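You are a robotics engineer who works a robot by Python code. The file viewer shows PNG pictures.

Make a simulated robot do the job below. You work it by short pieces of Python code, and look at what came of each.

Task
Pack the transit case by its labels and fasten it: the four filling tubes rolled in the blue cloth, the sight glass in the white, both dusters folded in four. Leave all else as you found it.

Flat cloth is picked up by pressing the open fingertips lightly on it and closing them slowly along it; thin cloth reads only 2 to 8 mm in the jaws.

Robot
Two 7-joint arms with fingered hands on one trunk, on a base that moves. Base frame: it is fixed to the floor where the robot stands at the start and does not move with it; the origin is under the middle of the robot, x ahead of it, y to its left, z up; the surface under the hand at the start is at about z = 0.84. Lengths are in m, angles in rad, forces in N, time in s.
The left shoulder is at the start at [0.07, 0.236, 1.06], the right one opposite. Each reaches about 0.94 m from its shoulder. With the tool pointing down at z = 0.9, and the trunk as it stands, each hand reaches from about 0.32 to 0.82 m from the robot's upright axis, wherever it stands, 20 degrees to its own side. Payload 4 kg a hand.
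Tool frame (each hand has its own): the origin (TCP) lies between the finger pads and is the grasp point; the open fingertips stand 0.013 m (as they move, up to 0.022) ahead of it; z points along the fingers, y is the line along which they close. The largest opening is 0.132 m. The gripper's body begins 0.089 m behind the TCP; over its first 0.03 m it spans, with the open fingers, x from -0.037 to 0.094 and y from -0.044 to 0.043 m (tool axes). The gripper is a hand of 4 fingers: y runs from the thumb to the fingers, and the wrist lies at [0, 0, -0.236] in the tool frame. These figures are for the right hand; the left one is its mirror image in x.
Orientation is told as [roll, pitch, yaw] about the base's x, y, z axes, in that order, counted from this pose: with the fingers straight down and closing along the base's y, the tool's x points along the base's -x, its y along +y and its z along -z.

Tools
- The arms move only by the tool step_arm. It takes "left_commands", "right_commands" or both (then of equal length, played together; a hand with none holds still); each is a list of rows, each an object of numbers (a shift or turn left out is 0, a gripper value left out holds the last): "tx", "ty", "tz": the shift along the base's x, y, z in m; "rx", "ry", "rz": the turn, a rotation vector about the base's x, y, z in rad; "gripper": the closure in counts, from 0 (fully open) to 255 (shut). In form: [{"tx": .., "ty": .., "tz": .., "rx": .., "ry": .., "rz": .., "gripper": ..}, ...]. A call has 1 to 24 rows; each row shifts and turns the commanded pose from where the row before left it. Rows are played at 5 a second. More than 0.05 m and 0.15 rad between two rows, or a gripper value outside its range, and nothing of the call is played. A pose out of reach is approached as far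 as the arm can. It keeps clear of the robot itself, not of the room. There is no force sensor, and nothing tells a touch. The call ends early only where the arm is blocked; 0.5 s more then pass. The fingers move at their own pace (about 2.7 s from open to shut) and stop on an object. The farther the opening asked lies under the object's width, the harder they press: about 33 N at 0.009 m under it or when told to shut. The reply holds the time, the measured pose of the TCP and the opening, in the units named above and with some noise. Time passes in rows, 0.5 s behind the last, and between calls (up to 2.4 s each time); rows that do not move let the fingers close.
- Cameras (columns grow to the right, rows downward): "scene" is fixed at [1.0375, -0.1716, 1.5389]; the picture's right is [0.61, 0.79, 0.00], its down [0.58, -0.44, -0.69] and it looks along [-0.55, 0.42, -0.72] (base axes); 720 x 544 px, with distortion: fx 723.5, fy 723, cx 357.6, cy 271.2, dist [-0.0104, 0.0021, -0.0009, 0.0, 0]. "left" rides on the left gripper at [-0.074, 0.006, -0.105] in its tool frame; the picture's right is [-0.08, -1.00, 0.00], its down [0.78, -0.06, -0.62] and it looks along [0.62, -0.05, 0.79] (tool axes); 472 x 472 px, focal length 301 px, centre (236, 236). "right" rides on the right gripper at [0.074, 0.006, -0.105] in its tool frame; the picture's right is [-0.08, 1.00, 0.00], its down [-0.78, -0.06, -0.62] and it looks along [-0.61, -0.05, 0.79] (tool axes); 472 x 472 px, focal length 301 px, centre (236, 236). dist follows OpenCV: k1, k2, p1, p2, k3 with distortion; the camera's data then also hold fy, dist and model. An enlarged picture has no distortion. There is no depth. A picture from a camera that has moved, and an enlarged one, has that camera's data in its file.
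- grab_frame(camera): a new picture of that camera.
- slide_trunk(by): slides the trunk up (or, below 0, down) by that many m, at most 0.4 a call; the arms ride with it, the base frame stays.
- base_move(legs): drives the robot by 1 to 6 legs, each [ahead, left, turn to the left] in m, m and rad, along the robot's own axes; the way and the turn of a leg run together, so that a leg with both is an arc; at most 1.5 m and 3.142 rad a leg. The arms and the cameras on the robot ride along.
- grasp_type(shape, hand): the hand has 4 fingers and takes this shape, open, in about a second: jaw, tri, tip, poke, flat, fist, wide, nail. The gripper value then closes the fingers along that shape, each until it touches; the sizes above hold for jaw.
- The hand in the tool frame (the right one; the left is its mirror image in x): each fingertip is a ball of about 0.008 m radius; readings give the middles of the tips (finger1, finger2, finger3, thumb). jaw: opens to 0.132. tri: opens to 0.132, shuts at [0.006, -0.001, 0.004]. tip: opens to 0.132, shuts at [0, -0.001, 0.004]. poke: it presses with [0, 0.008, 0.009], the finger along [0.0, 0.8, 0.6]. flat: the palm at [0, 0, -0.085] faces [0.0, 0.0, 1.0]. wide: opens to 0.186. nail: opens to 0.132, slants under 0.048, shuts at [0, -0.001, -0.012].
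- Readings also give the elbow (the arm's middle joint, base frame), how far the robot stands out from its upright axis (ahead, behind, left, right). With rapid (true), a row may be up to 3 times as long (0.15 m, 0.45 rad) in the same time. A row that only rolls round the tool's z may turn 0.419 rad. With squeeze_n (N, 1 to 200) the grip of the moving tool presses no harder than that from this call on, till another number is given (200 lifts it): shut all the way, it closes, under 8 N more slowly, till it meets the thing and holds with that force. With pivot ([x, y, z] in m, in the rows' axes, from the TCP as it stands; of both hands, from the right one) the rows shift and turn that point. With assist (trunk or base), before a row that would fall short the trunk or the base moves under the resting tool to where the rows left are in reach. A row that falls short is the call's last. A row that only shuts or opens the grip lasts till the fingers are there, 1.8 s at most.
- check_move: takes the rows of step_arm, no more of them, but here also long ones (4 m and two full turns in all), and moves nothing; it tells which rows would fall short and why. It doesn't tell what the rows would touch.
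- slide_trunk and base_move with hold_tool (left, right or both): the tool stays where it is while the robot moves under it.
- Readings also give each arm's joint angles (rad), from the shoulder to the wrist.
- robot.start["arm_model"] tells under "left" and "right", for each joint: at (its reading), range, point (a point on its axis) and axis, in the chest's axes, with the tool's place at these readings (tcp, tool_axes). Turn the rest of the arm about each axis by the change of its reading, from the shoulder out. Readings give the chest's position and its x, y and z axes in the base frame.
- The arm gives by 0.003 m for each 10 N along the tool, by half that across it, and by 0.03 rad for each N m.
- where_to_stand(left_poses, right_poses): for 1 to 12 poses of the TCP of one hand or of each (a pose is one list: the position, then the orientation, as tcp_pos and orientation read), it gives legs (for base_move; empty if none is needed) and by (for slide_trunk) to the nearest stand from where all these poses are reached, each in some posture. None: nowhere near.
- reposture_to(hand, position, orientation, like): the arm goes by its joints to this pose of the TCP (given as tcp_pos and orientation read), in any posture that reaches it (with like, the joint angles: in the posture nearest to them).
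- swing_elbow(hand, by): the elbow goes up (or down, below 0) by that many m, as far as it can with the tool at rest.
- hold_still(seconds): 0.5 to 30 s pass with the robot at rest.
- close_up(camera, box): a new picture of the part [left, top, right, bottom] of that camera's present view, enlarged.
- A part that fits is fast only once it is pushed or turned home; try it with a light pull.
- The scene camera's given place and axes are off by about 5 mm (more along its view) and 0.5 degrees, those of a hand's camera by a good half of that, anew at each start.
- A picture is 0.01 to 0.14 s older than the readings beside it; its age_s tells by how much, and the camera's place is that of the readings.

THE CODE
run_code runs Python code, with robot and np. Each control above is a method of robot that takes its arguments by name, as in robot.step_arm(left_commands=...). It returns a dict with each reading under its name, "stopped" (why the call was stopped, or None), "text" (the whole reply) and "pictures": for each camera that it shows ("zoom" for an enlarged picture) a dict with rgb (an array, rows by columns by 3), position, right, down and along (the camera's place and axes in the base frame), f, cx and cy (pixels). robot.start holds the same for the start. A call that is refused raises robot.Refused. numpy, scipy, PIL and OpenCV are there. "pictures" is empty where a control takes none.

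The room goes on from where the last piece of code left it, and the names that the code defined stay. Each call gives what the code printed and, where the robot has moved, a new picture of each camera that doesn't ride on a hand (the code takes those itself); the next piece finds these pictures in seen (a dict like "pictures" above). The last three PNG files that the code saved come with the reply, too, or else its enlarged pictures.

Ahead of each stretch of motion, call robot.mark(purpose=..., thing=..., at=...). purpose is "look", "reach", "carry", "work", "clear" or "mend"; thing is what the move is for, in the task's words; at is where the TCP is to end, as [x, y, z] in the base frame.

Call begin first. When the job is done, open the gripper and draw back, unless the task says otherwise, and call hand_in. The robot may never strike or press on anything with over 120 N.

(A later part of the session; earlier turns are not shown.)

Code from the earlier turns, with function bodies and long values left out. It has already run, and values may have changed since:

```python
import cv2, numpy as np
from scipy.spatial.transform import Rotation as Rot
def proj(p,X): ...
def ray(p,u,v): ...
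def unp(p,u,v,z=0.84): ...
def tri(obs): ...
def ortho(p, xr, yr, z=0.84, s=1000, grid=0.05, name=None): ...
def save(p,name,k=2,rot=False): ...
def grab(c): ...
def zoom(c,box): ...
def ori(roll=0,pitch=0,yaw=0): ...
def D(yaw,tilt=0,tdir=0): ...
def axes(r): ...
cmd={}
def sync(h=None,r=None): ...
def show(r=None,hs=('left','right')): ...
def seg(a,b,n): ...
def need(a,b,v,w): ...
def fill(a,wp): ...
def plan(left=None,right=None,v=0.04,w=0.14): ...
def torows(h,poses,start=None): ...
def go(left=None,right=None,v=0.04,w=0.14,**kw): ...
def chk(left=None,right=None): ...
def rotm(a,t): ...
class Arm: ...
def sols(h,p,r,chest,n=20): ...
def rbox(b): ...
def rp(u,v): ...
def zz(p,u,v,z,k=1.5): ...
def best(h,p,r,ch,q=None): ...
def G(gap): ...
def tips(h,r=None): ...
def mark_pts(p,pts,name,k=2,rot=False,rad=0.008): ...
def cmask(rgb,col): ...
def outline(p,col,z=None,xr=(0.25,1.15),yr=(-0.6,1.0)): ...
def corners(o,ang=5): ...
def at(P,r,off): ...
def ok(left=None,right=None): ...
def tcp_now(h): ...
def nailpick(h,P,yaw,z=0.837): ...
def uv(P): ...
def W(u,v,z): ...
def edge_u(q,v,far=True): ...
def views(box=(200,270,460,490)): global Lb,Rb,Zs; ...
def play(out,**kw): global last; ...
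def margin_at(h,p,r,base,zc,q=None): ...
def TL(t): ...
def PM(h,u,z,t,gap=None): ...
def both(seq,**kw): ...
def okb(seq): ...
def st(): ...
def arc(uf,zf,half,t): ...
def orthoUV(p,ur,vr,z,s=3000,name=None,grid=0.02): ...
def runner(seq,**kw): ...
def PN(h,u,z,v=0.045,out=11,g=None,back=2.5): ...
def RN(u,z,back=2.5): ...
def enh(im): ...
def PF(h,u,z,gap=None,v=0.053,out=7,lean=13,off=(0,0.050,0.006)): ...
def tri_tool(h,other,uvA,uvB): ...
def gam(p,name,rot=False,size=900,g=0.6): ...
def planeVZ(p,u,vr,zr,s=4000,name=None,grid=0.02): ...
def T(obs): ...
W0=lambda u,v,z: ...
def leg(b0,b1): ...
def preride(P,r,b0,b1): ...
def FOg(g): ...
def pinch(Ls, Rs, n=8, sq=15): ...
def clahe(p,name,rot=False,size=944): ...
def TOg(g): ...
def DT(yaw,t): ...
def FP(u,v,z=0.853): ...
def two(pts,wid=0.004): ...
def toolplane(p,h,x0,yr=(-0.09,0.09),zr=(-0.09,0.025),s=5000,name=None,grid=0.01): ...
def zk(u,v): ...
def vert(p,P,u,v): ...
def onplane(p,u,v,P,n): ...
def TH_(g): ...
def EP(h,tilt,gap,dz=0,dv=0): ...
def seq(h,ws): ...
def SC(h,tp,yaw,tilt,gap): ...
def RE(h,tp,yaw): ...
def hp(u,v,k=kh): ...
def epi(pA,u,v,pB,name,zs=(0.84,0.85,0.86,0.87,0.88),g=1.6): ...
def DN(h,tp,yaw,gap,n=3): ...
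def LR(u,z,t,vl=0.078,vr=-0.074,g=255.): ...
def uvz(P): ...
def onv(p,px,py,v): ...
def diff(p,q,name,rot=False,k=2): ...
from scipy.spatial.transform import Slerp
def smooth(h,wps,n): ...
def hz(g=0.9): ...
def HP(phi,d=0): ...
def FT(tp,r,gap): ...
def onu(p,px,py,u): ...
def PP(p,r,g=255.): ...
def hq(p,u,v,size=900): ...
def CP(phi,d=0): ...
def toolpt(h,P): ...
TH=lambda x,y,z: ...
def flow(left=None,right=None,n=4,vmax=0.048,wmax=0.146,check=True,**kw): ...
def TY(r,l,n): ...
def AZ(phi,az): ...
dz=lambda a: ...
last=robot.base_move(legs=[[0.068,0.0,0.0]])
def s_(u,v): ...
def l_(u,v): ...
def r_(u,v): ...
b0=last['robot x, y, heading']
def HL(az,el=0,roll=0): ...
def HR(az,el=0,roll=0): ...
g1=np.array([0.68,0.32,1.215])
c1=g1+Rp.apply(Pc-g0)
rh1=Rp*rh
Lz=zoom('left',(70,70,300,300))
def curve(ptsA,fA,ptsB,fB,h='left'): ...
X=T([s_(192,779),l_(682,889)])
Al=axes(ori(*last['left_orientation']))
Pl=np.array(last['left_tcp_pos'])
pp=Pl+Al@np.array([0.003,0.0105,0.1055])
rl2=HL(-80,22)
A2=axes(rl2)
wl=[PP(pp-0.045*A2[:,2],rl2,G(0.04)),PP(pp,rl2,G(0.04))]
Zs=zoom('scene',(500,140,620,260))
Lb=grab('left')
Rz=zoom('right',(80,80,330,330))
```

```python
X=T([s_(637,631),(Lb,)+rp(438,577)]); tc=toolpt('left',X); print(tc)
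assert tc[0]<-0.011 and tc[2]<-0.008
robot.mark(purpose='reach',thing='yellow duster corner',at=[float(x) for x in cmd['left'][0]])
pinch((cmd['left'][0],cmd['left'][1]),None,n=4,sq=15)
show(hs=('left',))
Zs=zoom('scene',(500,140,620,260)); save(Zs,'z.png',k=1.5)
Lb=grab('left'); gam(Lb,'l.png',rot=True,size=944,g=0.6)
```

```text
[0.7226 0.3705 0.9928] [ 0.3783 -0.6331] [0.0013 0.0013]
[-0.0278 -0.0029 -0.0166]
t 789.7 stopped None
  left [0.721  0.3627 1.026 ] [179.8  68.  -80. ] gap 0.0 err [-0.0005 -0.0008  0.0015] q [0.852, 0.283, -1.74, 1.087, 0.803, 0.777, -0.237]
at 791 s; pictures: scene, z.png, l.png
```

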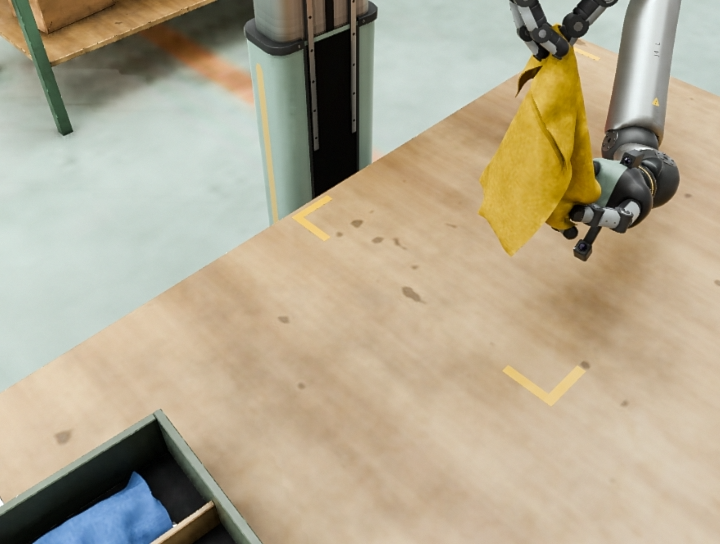

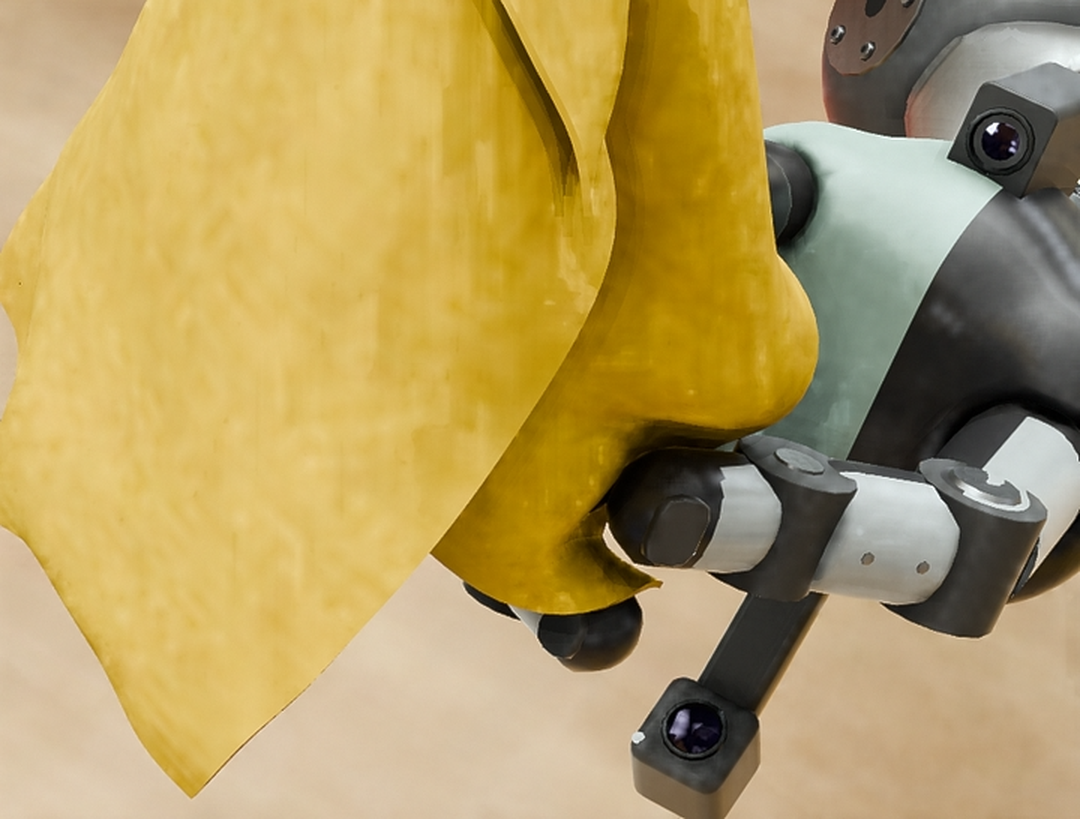

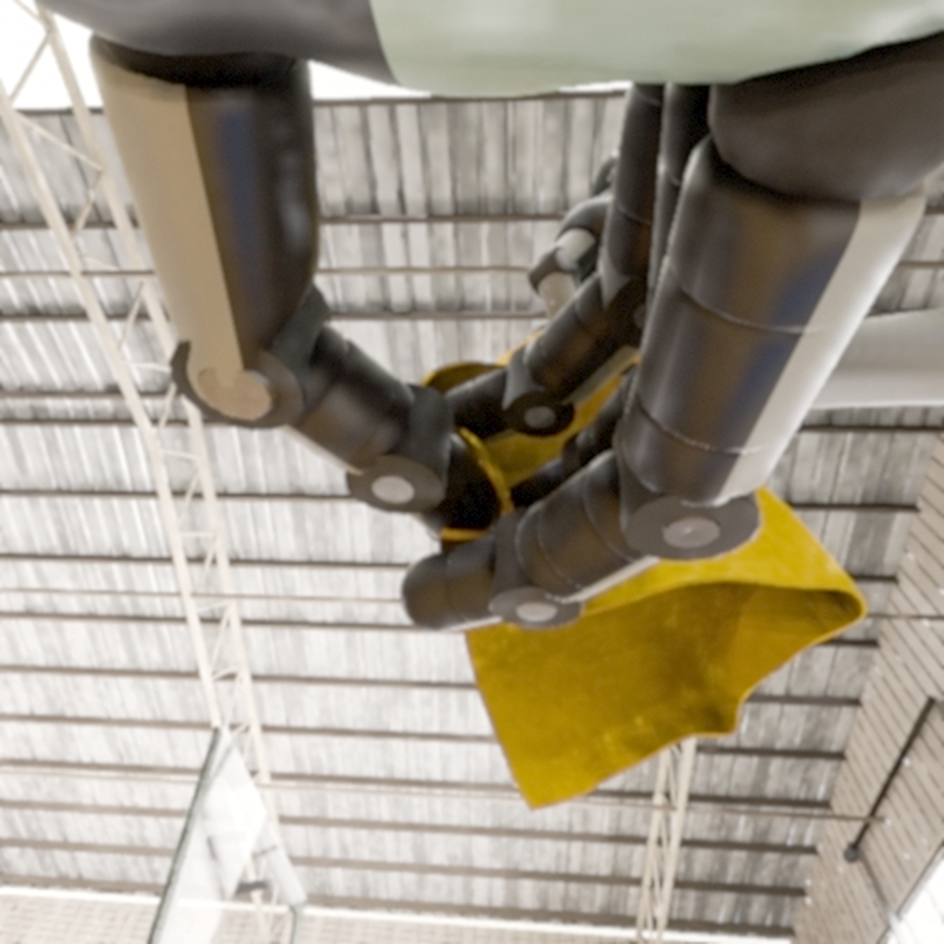

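```python
def mix(r0,r1,t): return Slerp([0,1],Rot.concatenate([r0,r1]))(t)
rl3=D(80,25,-25); rr3=D(105,25,45)
gL0=pp.copy(); gR0=g1.copy(); gR1=np.array([0.68,0.27,1.20]); gL1=np.array([0.70,0.45,1.225])
wl=[];wr=[]
d0=gL0-gR0; d1=gL1-gR1
for t in (0.25,0.5,0.75,1.0):
    gr=gR0+(gR1-gR0)*t; d=d0*(1-t)+d1*t; d=d/np.linalg.norm(d)*(0.19 if t<1 else np.linalg.norm(d1))
    wl.append(PP(gr+d,mix(rl2,rl3,t))); wr.append(PP(gr,mix(rh1,rr3,t)))
    print((gr+d).round(3),gr.round(3))
print(ok(wl,wr), margin_at('left',gL1,rl3,b0,1.33,np.array(last['left_joint angles']))[1])
robot.mark(purpose='work',thing='yellow duster',at=[float(x) for x in gL1])
flow(wl,wr,n=12)
show()
Zs=zoom('scene',(420,0,720,260)); save(Zs,'z.png',k=1.5)
Rb=grab('right'); save(Rb,'r.png',rot=True); Lb=grab('left'); save(Lb,'l.png',rot=True)
```

```text
[0.724 0.397 1.049] [0.68  0.308 1.211]
[0.722 0.444 1.097] [0.68  0.295 1.208]
[0.712 0.466 1.168] [0.68  0.283 1.204]
[0.7   0.45  1.225] [0.68 0.27 1.2 ]
True 0.35927850865194455
t 796.6 stopped None
  left [0.6959 0.4521 1.2282] [-24.5   6.4  78.4] gap 0.0 err [-0.0026  0.0014 -0.0004] q [2.45, 0.171, -2.04, 1.871, -0.871, 0.318, 0.007]
  right [0.6792 0.269  1.206 ] [-21.7 -12.1 107.5] gap 0.0 err [0.0004 0.0002 0.0024] q [2.443, 1.052, -2.114, 2.122, -1.121, 0.34, -0.677]
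at 797 s; pictures: scene, z.png, r.png, l.png
```

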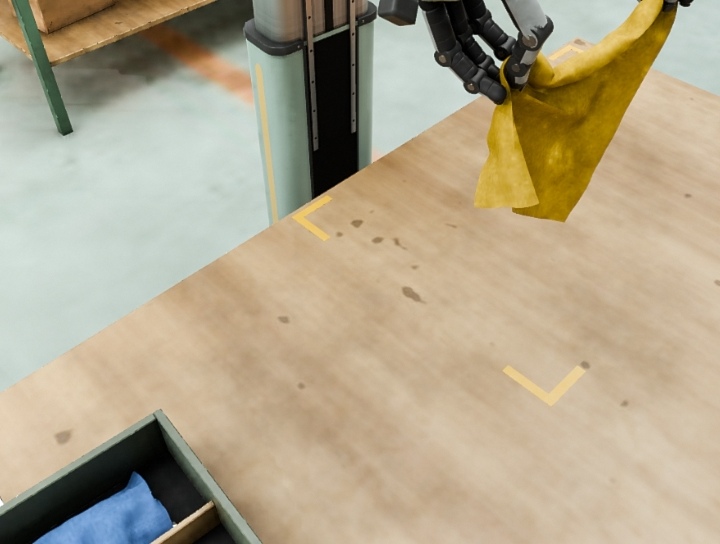

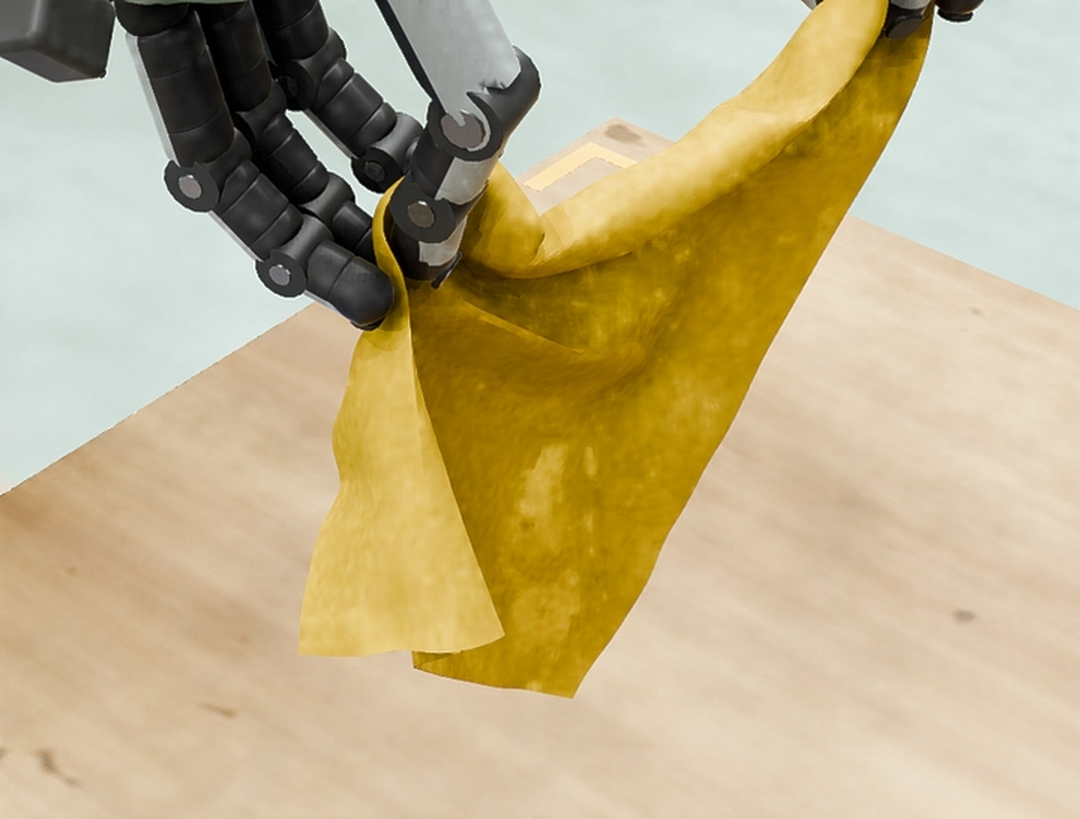

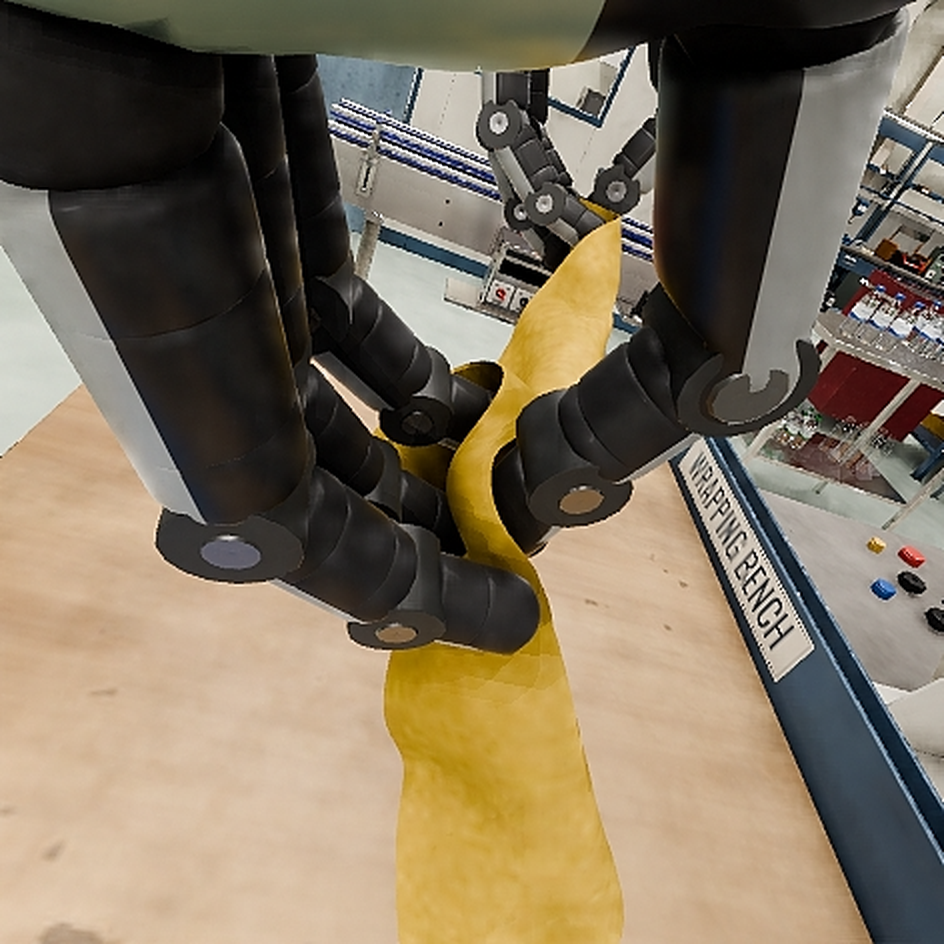

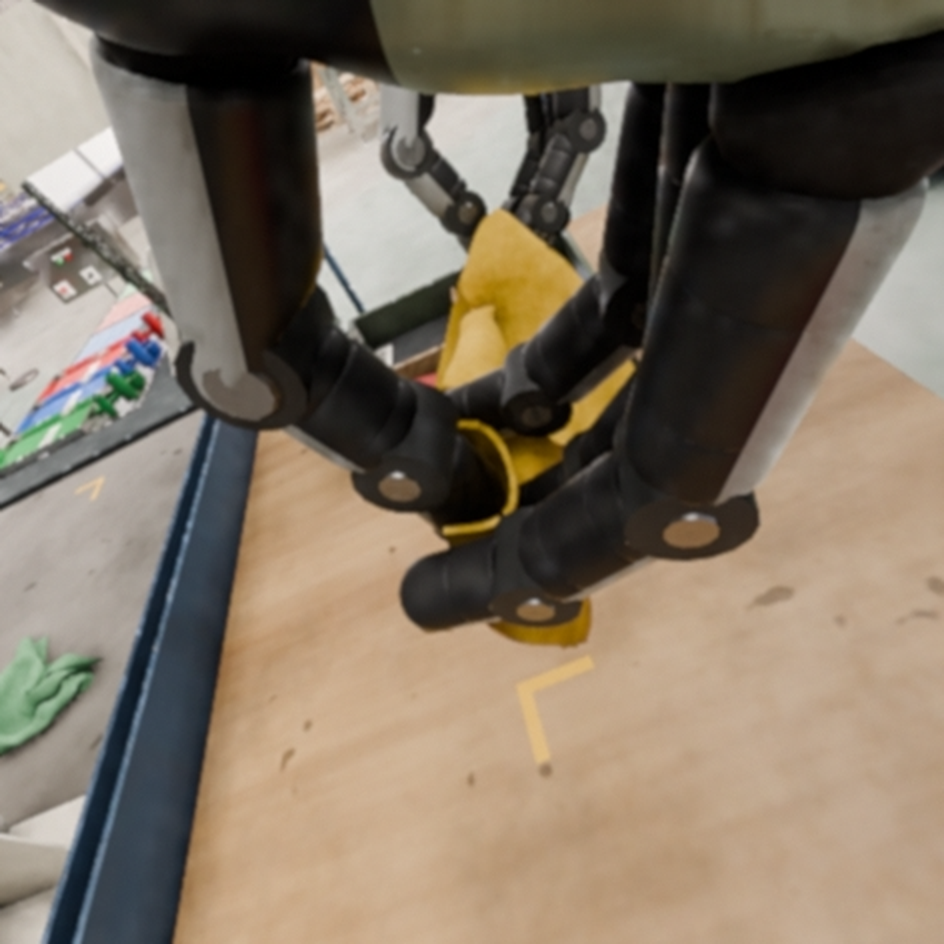

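```python
rr4=HR(70,0)
w0=(cmd['right'][0]+np.array([0,-0.004,0.004]),rr3,G(0.04))
robot.mark(purpose='reach',thing='yellow duster second corner',at=[0.65,0.27,1.03])
rows=seq('right',[(w0,5)])
play({'right':rows})
wr=[(np.array([0.665,0.235,1.17]),mix(rr3,rr4,0.35),G(0.045)),(np.array([0.645,0.265,1.03]),rr4,G(0.045))]
flow(None,wr,n=8)
show()
Zs=zoom('scene',(420,0,720,300)); save(Zs,'z.png',k=1.5)
Rb=grab('right'); gam(Rb,'r.png',rot=True,size=944,g=0.7); Lb=grab('left'); save(Lb,'l.png',rot=True)
```

```text
t 802.3 stopped None
  left [0.6959 0.4522 1.2283] [-24.5   6.4  78.4] gap 0.0 err [-0.0026  0.0015 -0.0003] q [2.452, 0.173, -2.042, 1.873, -0.867, 0.318, 0.009]
  right [0.6463 0.2628 1.0323] [-11.7 -89.8  81.4] gap 0.0448 err [ 0.0013 -0.0022  0.0023] q [1.187, 1.332, -2.114, 1.768, 0.621, 0.815, -0.37]
at 804 s; pictures: scene, z.png, r.png, l.png
```

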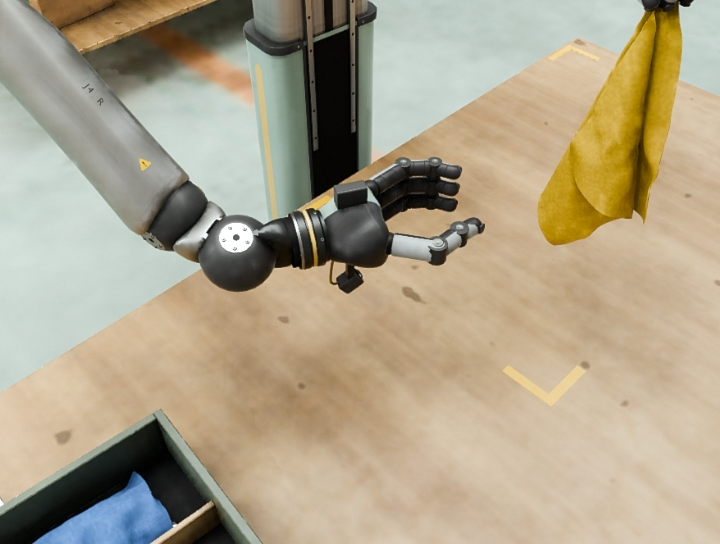

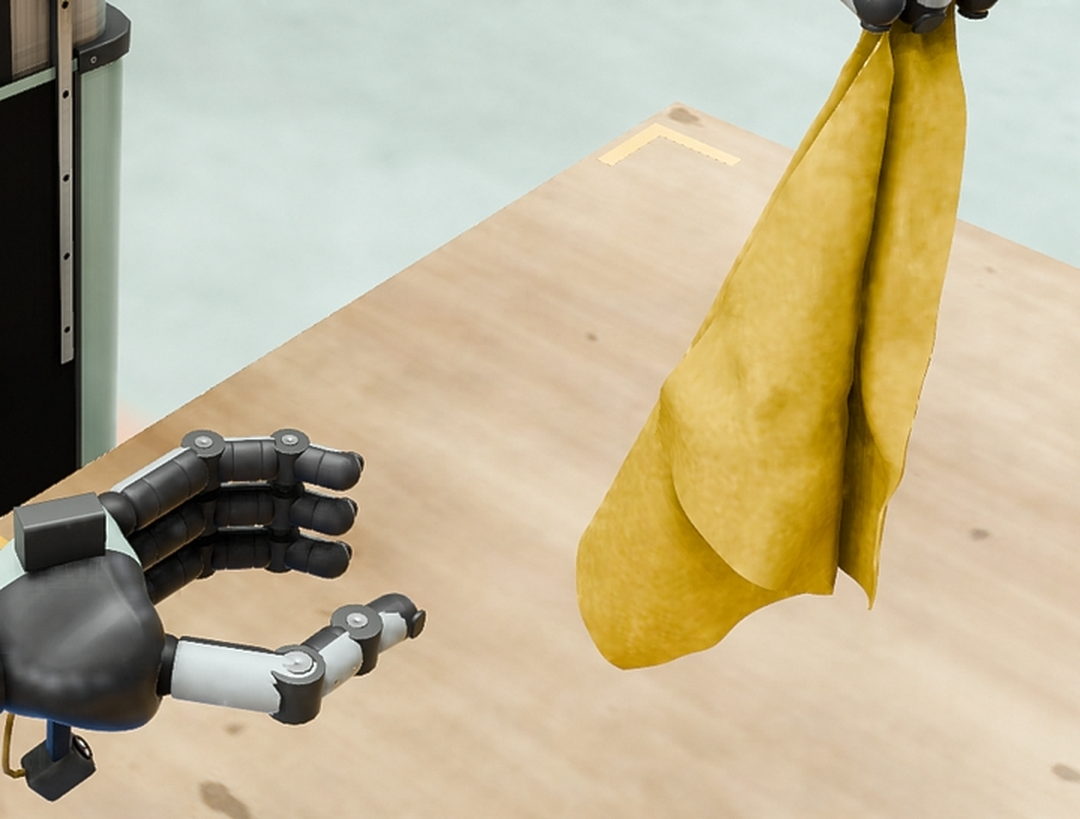

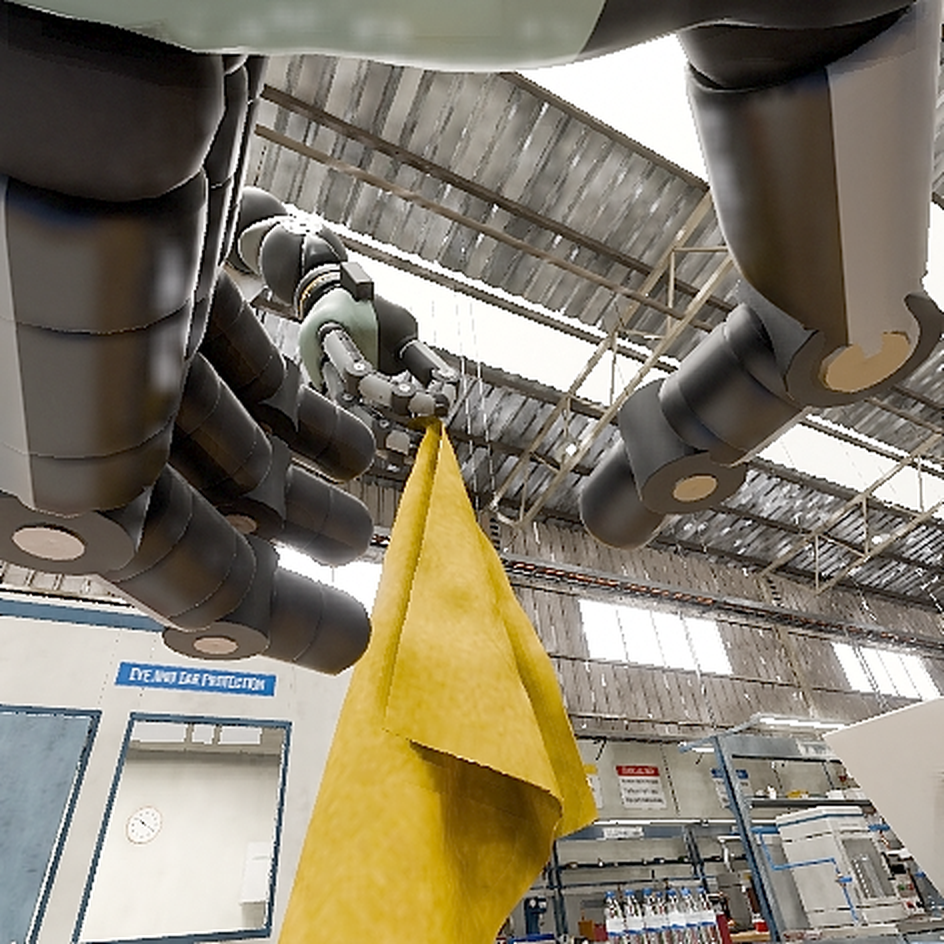

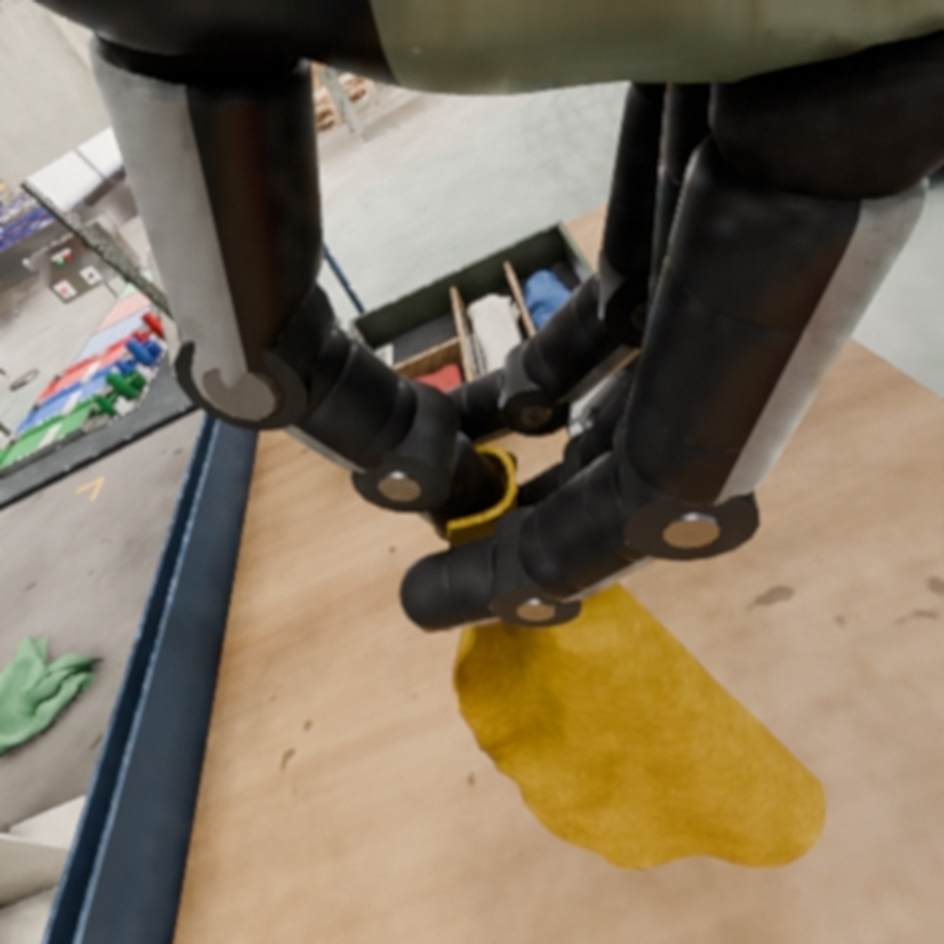

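```python
Zs=zoom('scene',(510,90,690,260)); save(Zs,'z.png',k=1.5)
Rz=zoom('right',(150,0,350,200)); gam(Rz,'r.png',rot=True,size=944,g=1.4)
Lb=grab('left'); save(Lb,'l.png',rot=True)
```

```text
at 807 s; pictures: z.png, r.png, l.png
```

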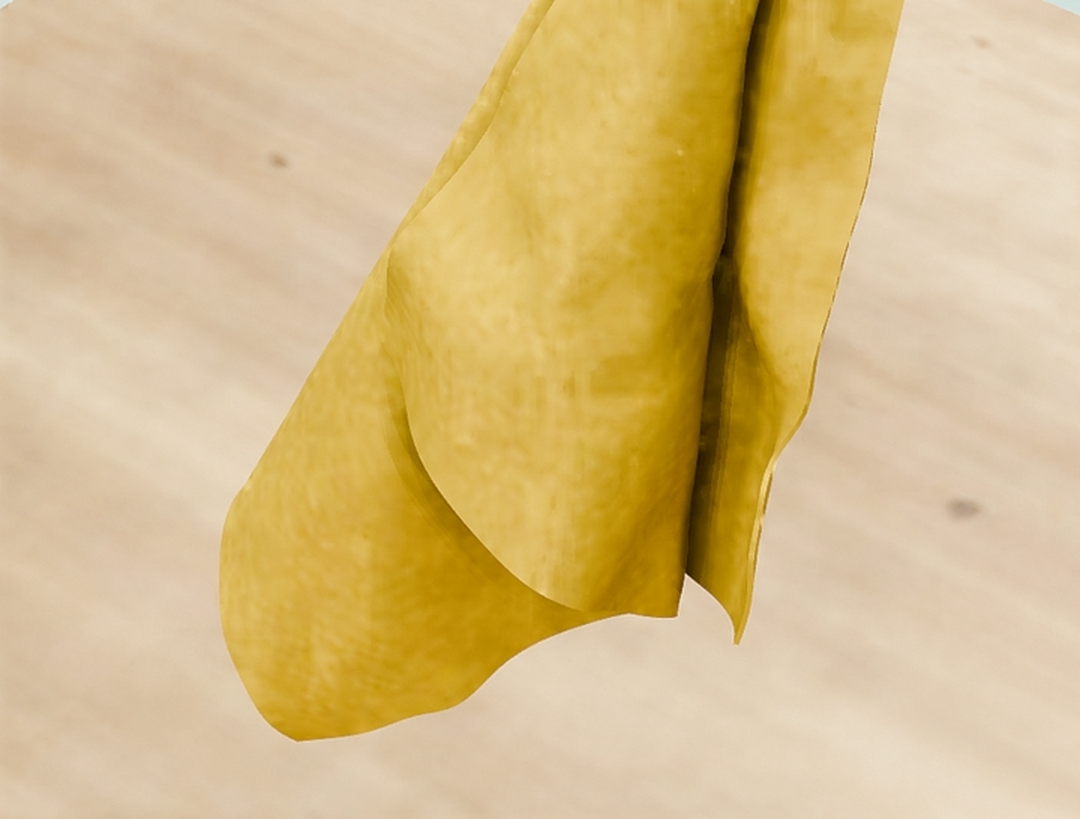

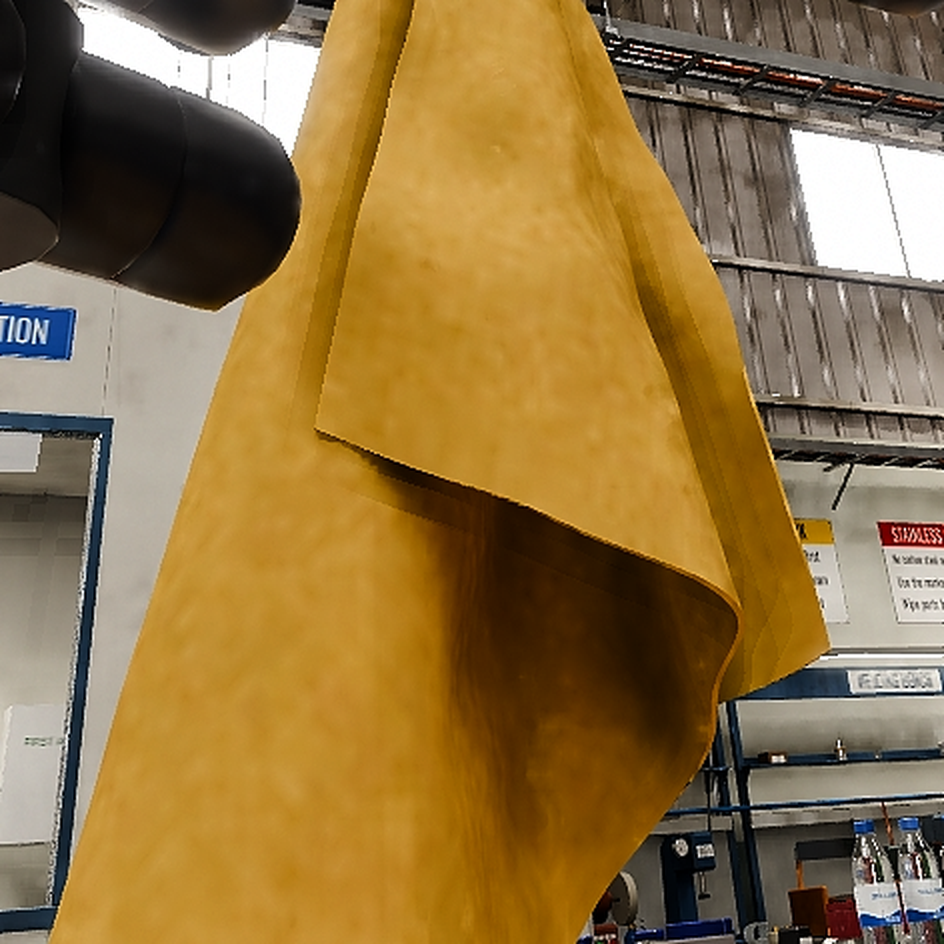

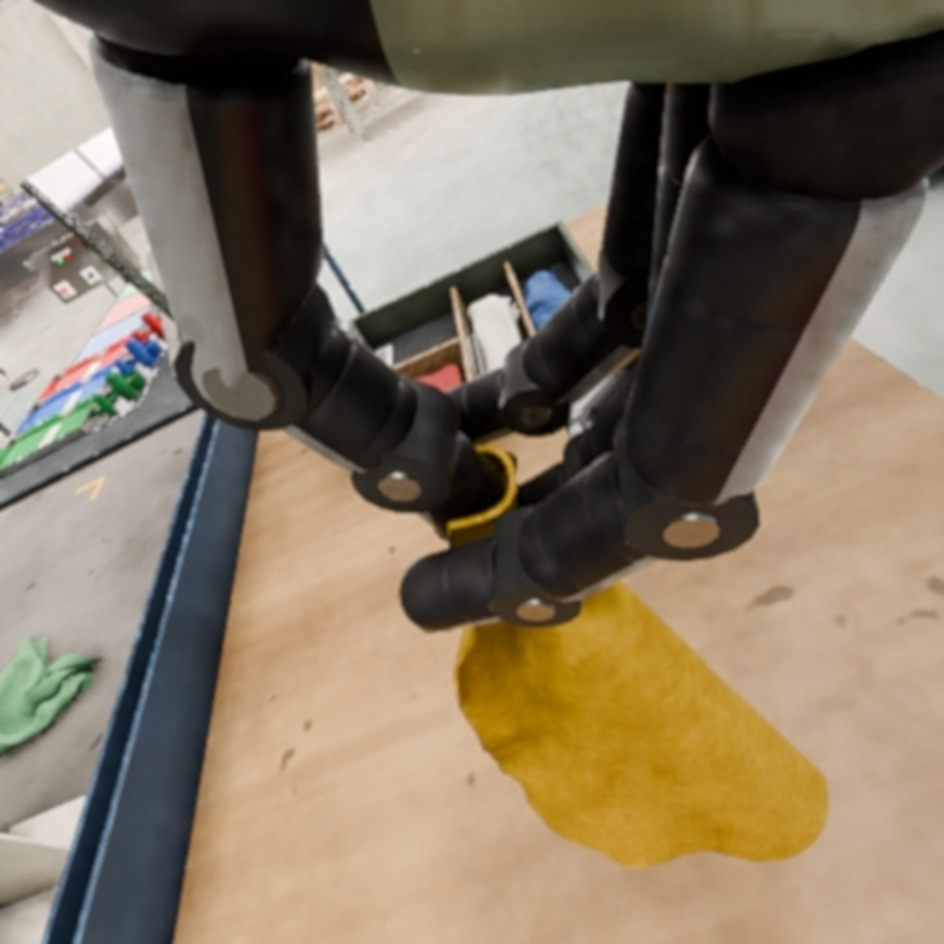

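```python
print('d'); Pd=T([s_(388,255),r_(317,430)])
print('b'); Pb=T([s_(738,645),r_(830,650)])
print('edge d-a'); _=curve([(380,455),(450,480),(520,505),(600,542),(680,575),(738,605),(715,700)],r_,[(388,255),(390,330),(405,400),(430,475),(480,545),(540,595),(590,611),(678,616),(684,575)],s_,'right')
print('edge d-c'); _=curve([(335,320),(360,210),(390,90)],r_,[(388,255),(400,225),(450,175),(490,120),(520,55),(550,0)],s_,'right')
print('edge b-a'); _=curve([(790,668),(750,688),(725,700)],r_,[(738,645),(730,612),(710,590),(686,572)],s_,'right')
print('edge b-c'); _=curve([(800,530),(765,430),(735,330),(700,235)],r_,[(738,645),(752,600),(765,500),(780,455),(808,410),(825,320),(865,200),(900,10)],s_,'right')
print('a', T([s_(298,741),l_(*(0,0))]) if False else '')
print('a',T([s_(298,741),(Lb,)+rp(825,810)]))
```

```text
d
[0.6562 0.4276 1.0379] [ 0.3196 -0.5682] [0.0096 0.0096]
b
[0.7621 0.4325 0.997 ] [ 0.4253 -0.5765] [0.0015 0.0015]
edge d-a
(380, 455) [403. 393.] [0.6714 0.4133 1.0241] tool [0.0076 0.0288 0.1498] 0.0001
(450, 480) [418. 439.] [0.6818 0.4081 1.0191] tool [0.0127 0.0172 0.1487] 0.0001
(520, 505) [438. 486.] [0.6926 0.4041 1.0143] tool [0.0175 0.0057 0.1487] 0.0
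(600, 542) [475. 538.] [0.706  0.4032 1.0084] tool [ 0.0234 -0.0072  0.1525] 0.0002
(680, 575) [524. 582.] [0.7206 0.405  1.0038] tool [ 0.0279 -0.0202  0.1592] 0.0
(738, 605) [595. 611.] [0.7351 0.4133 1.0006] tool [ 0.0311 -0.031   0.1721] 0.0
(715, 700) [673. 616.] [0.7412 0.4387 0.9895] tool [ 0.0421 -0.0278  0.1981] 0.0
edge d-c
(335, 320) [388. 255.] [0.6601 0.4161 1.0506] tool [-0.0189  0.0403  0.1484] 0.0048
(360, 210) [388. 255.] [0.6648 0.4035 1.0635] tool [-0.0317  0.0315  0.1382] 0.0005
(390, 90) [456. 166.] [0.6725 0.4082 1.0904] tool [-0.0586  0.026   0.1453] 0.0
edge b-a
(790, 668) [737. 640.] [0.7577 0.4386 0.9941] tool [ 0.0374 -0.0434  0.2037] 0.0
(750, 688) [733. 622.] [0.7522 0.4452 0.9919] tool [ 0.0396 -0.0359  0.208 ] 0.0001
(725, 700) [729. 611.] [0.7486 0.4492 0.9906] tool [ 0.0409 -0.0311  0.2105] 0.0
edge b-c
(800, 530) [753. 589.] [0.7606 0.4308 1.0162] tool [ 0.0154 -0.0488  0.1973] 0.0003
(765, 430) [763. 516.] [0.7565 0.431  1.0349] tool [-0.0033 -0.0449  0.196 ] 0.0002
(735, 330) [795. 431.] [0.755  0.4343 1.0561] tool [-0.0245 -0.0424  0.1985] 0.0
(700, 235) [821. 339.] [0.7518 0.4372 1.078 ] tool [-0.0465 -0.0384  0.2001] 0.0001
a 
[0.6371 0.4342 0.8814] [ 0.3015 -0.5592] [0.0159 0.0159]
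a [0.6371 0.4342 0.8814]
at 807 s; pictures: none, as the robot has not moved
```

```python
Rq=Rot.from_euler('z',np.radians(-64)); gL2=np.array([0.68,0.47,1.235])
rl4=Rq*rl3
b2=gL2+Rq.apply(Pb-gL1); print(b2)
tt=np.array([np.cos(np.radians(65)),np.sin(np.radians(65)),0]); nn=np.array([-tt[1],tt[0],0])
rr5=HR(98,0)
F0=b2+[0,0,0.021]-0.06*tt+0.010*nn
wl=[PP(gL2,rl4)]; wr=[FT(F0,rr5,0.04)]
print(ok(wl,wr),margin_at('left',gL2,rl4,b0,1.33,np.array(last['left_joint angles']))[1],margin_at('right',b2+[0,0,0.02],rr5,b0,1.33,np.array(last['right_joint angles']))[1])
robot.mark(purpose='reach',thing='yellow duster second corner',at=[float(x) for x in wr[0][0]])
flow(wl,wr,n=12)
show()
Zs=zoom('scene',(450,90,650,280)); save(Zs,'z.png',k=1.5)
Rb=grab('right'); gam(Rb,'r.png',rot=True,size=944,g=1.0); Lb=grab('left'); save(Lb,'l.png',rot=True)
```

```text
[0.6915 0.4065 1.007 ]
True 0.4799493486723063 0.8063465778005923
t 809.8 stopped None
  left [0.6793 0.4737 1.2395] [-24.2   6.5  14.6] gap 0.0 err [-0.0007  0.002   0.0009] q [2.424, 0.339, -2.194, 1.765, -0.545, 0.745, -1.147]
  right [0.6844 0.3539 1.0296] [178.1 -89.8 -80.5] gap 0.0394 err [-0.0011 -0.0014  0.0016] q [1.211, 0.925, -1.988, 1.37, 0.52, 1.211, -0.229]
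at 812 s; pictures: scene, z.png, r.png, l.png
```

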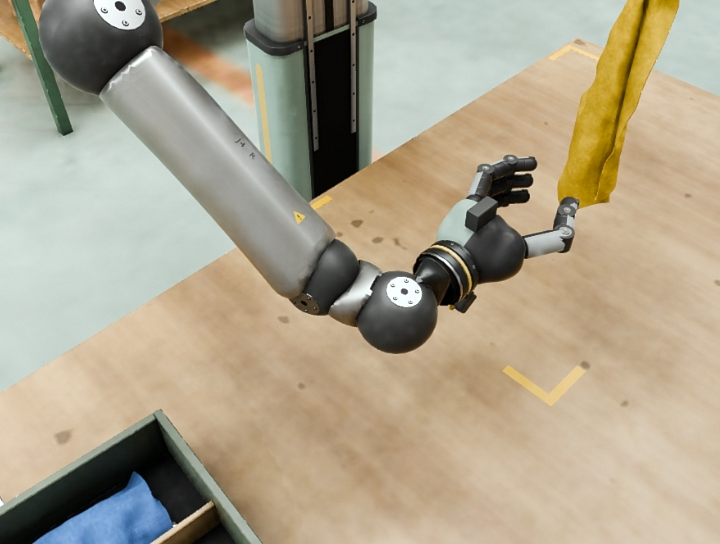

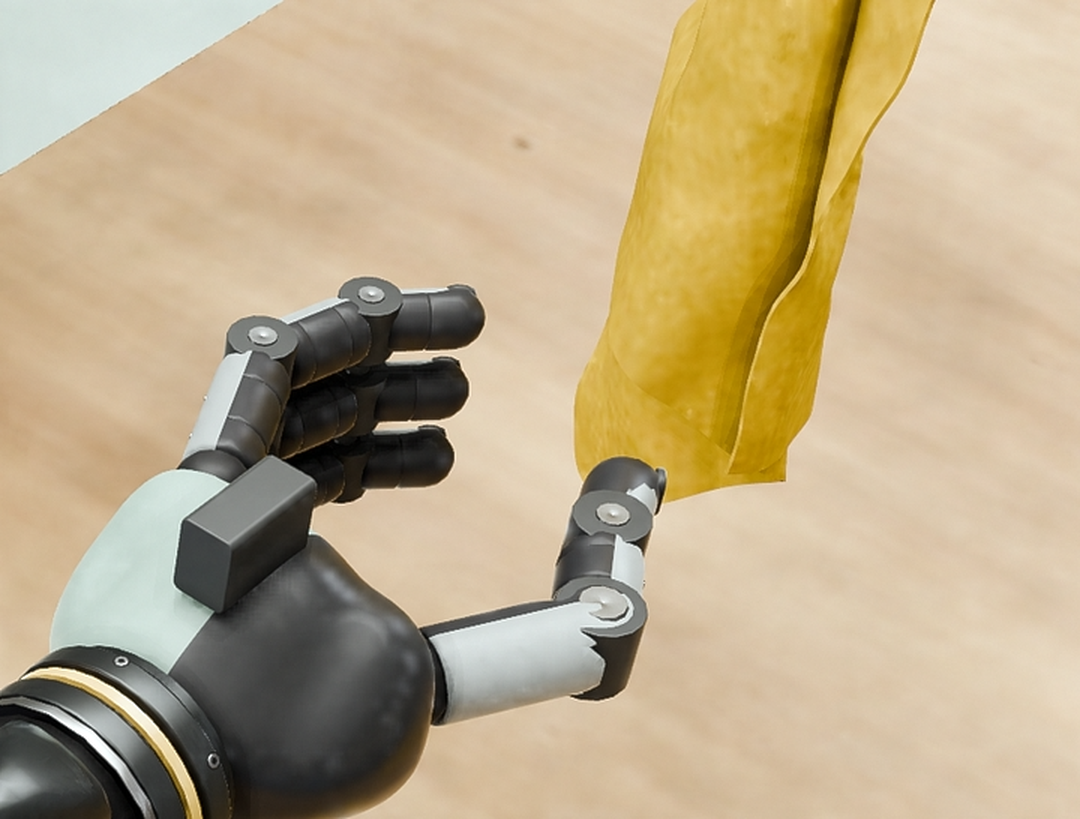

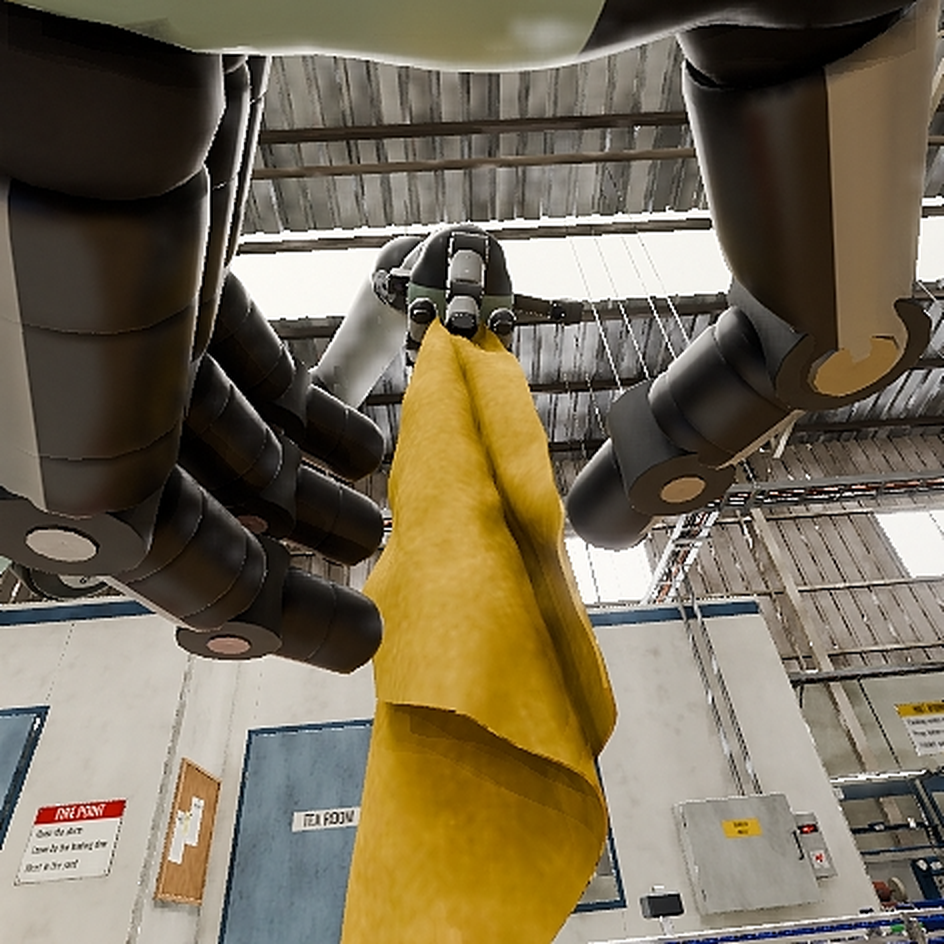

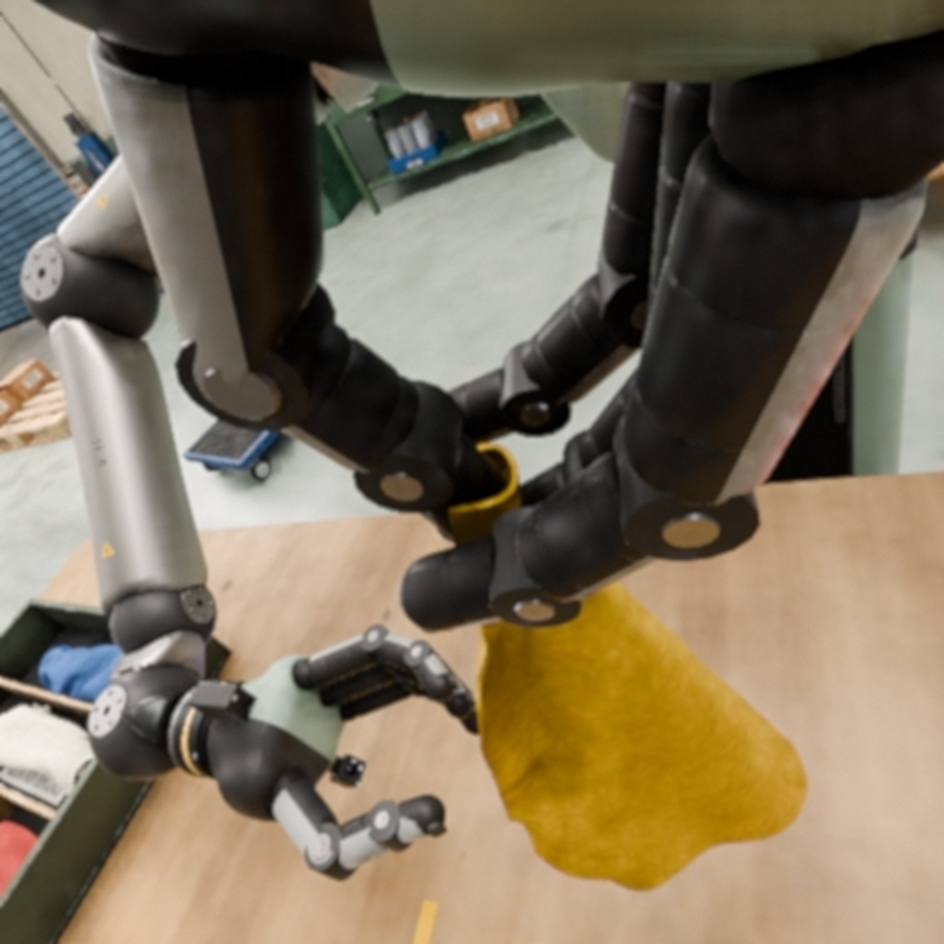

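```python
Zs=zoom('scene',(510,90,670,240)); save(Zs,'z.png',k=1.5)
Rz=zoom('right',(120,20,320,220)); gam(Rz,'r.png',rot=True,size=944,g=1.3)
Lb=grab('left'); save(Lb,'l.png',rot=True)
```

```text
at 812 s; pictures: z.png, r.png, l.png
```

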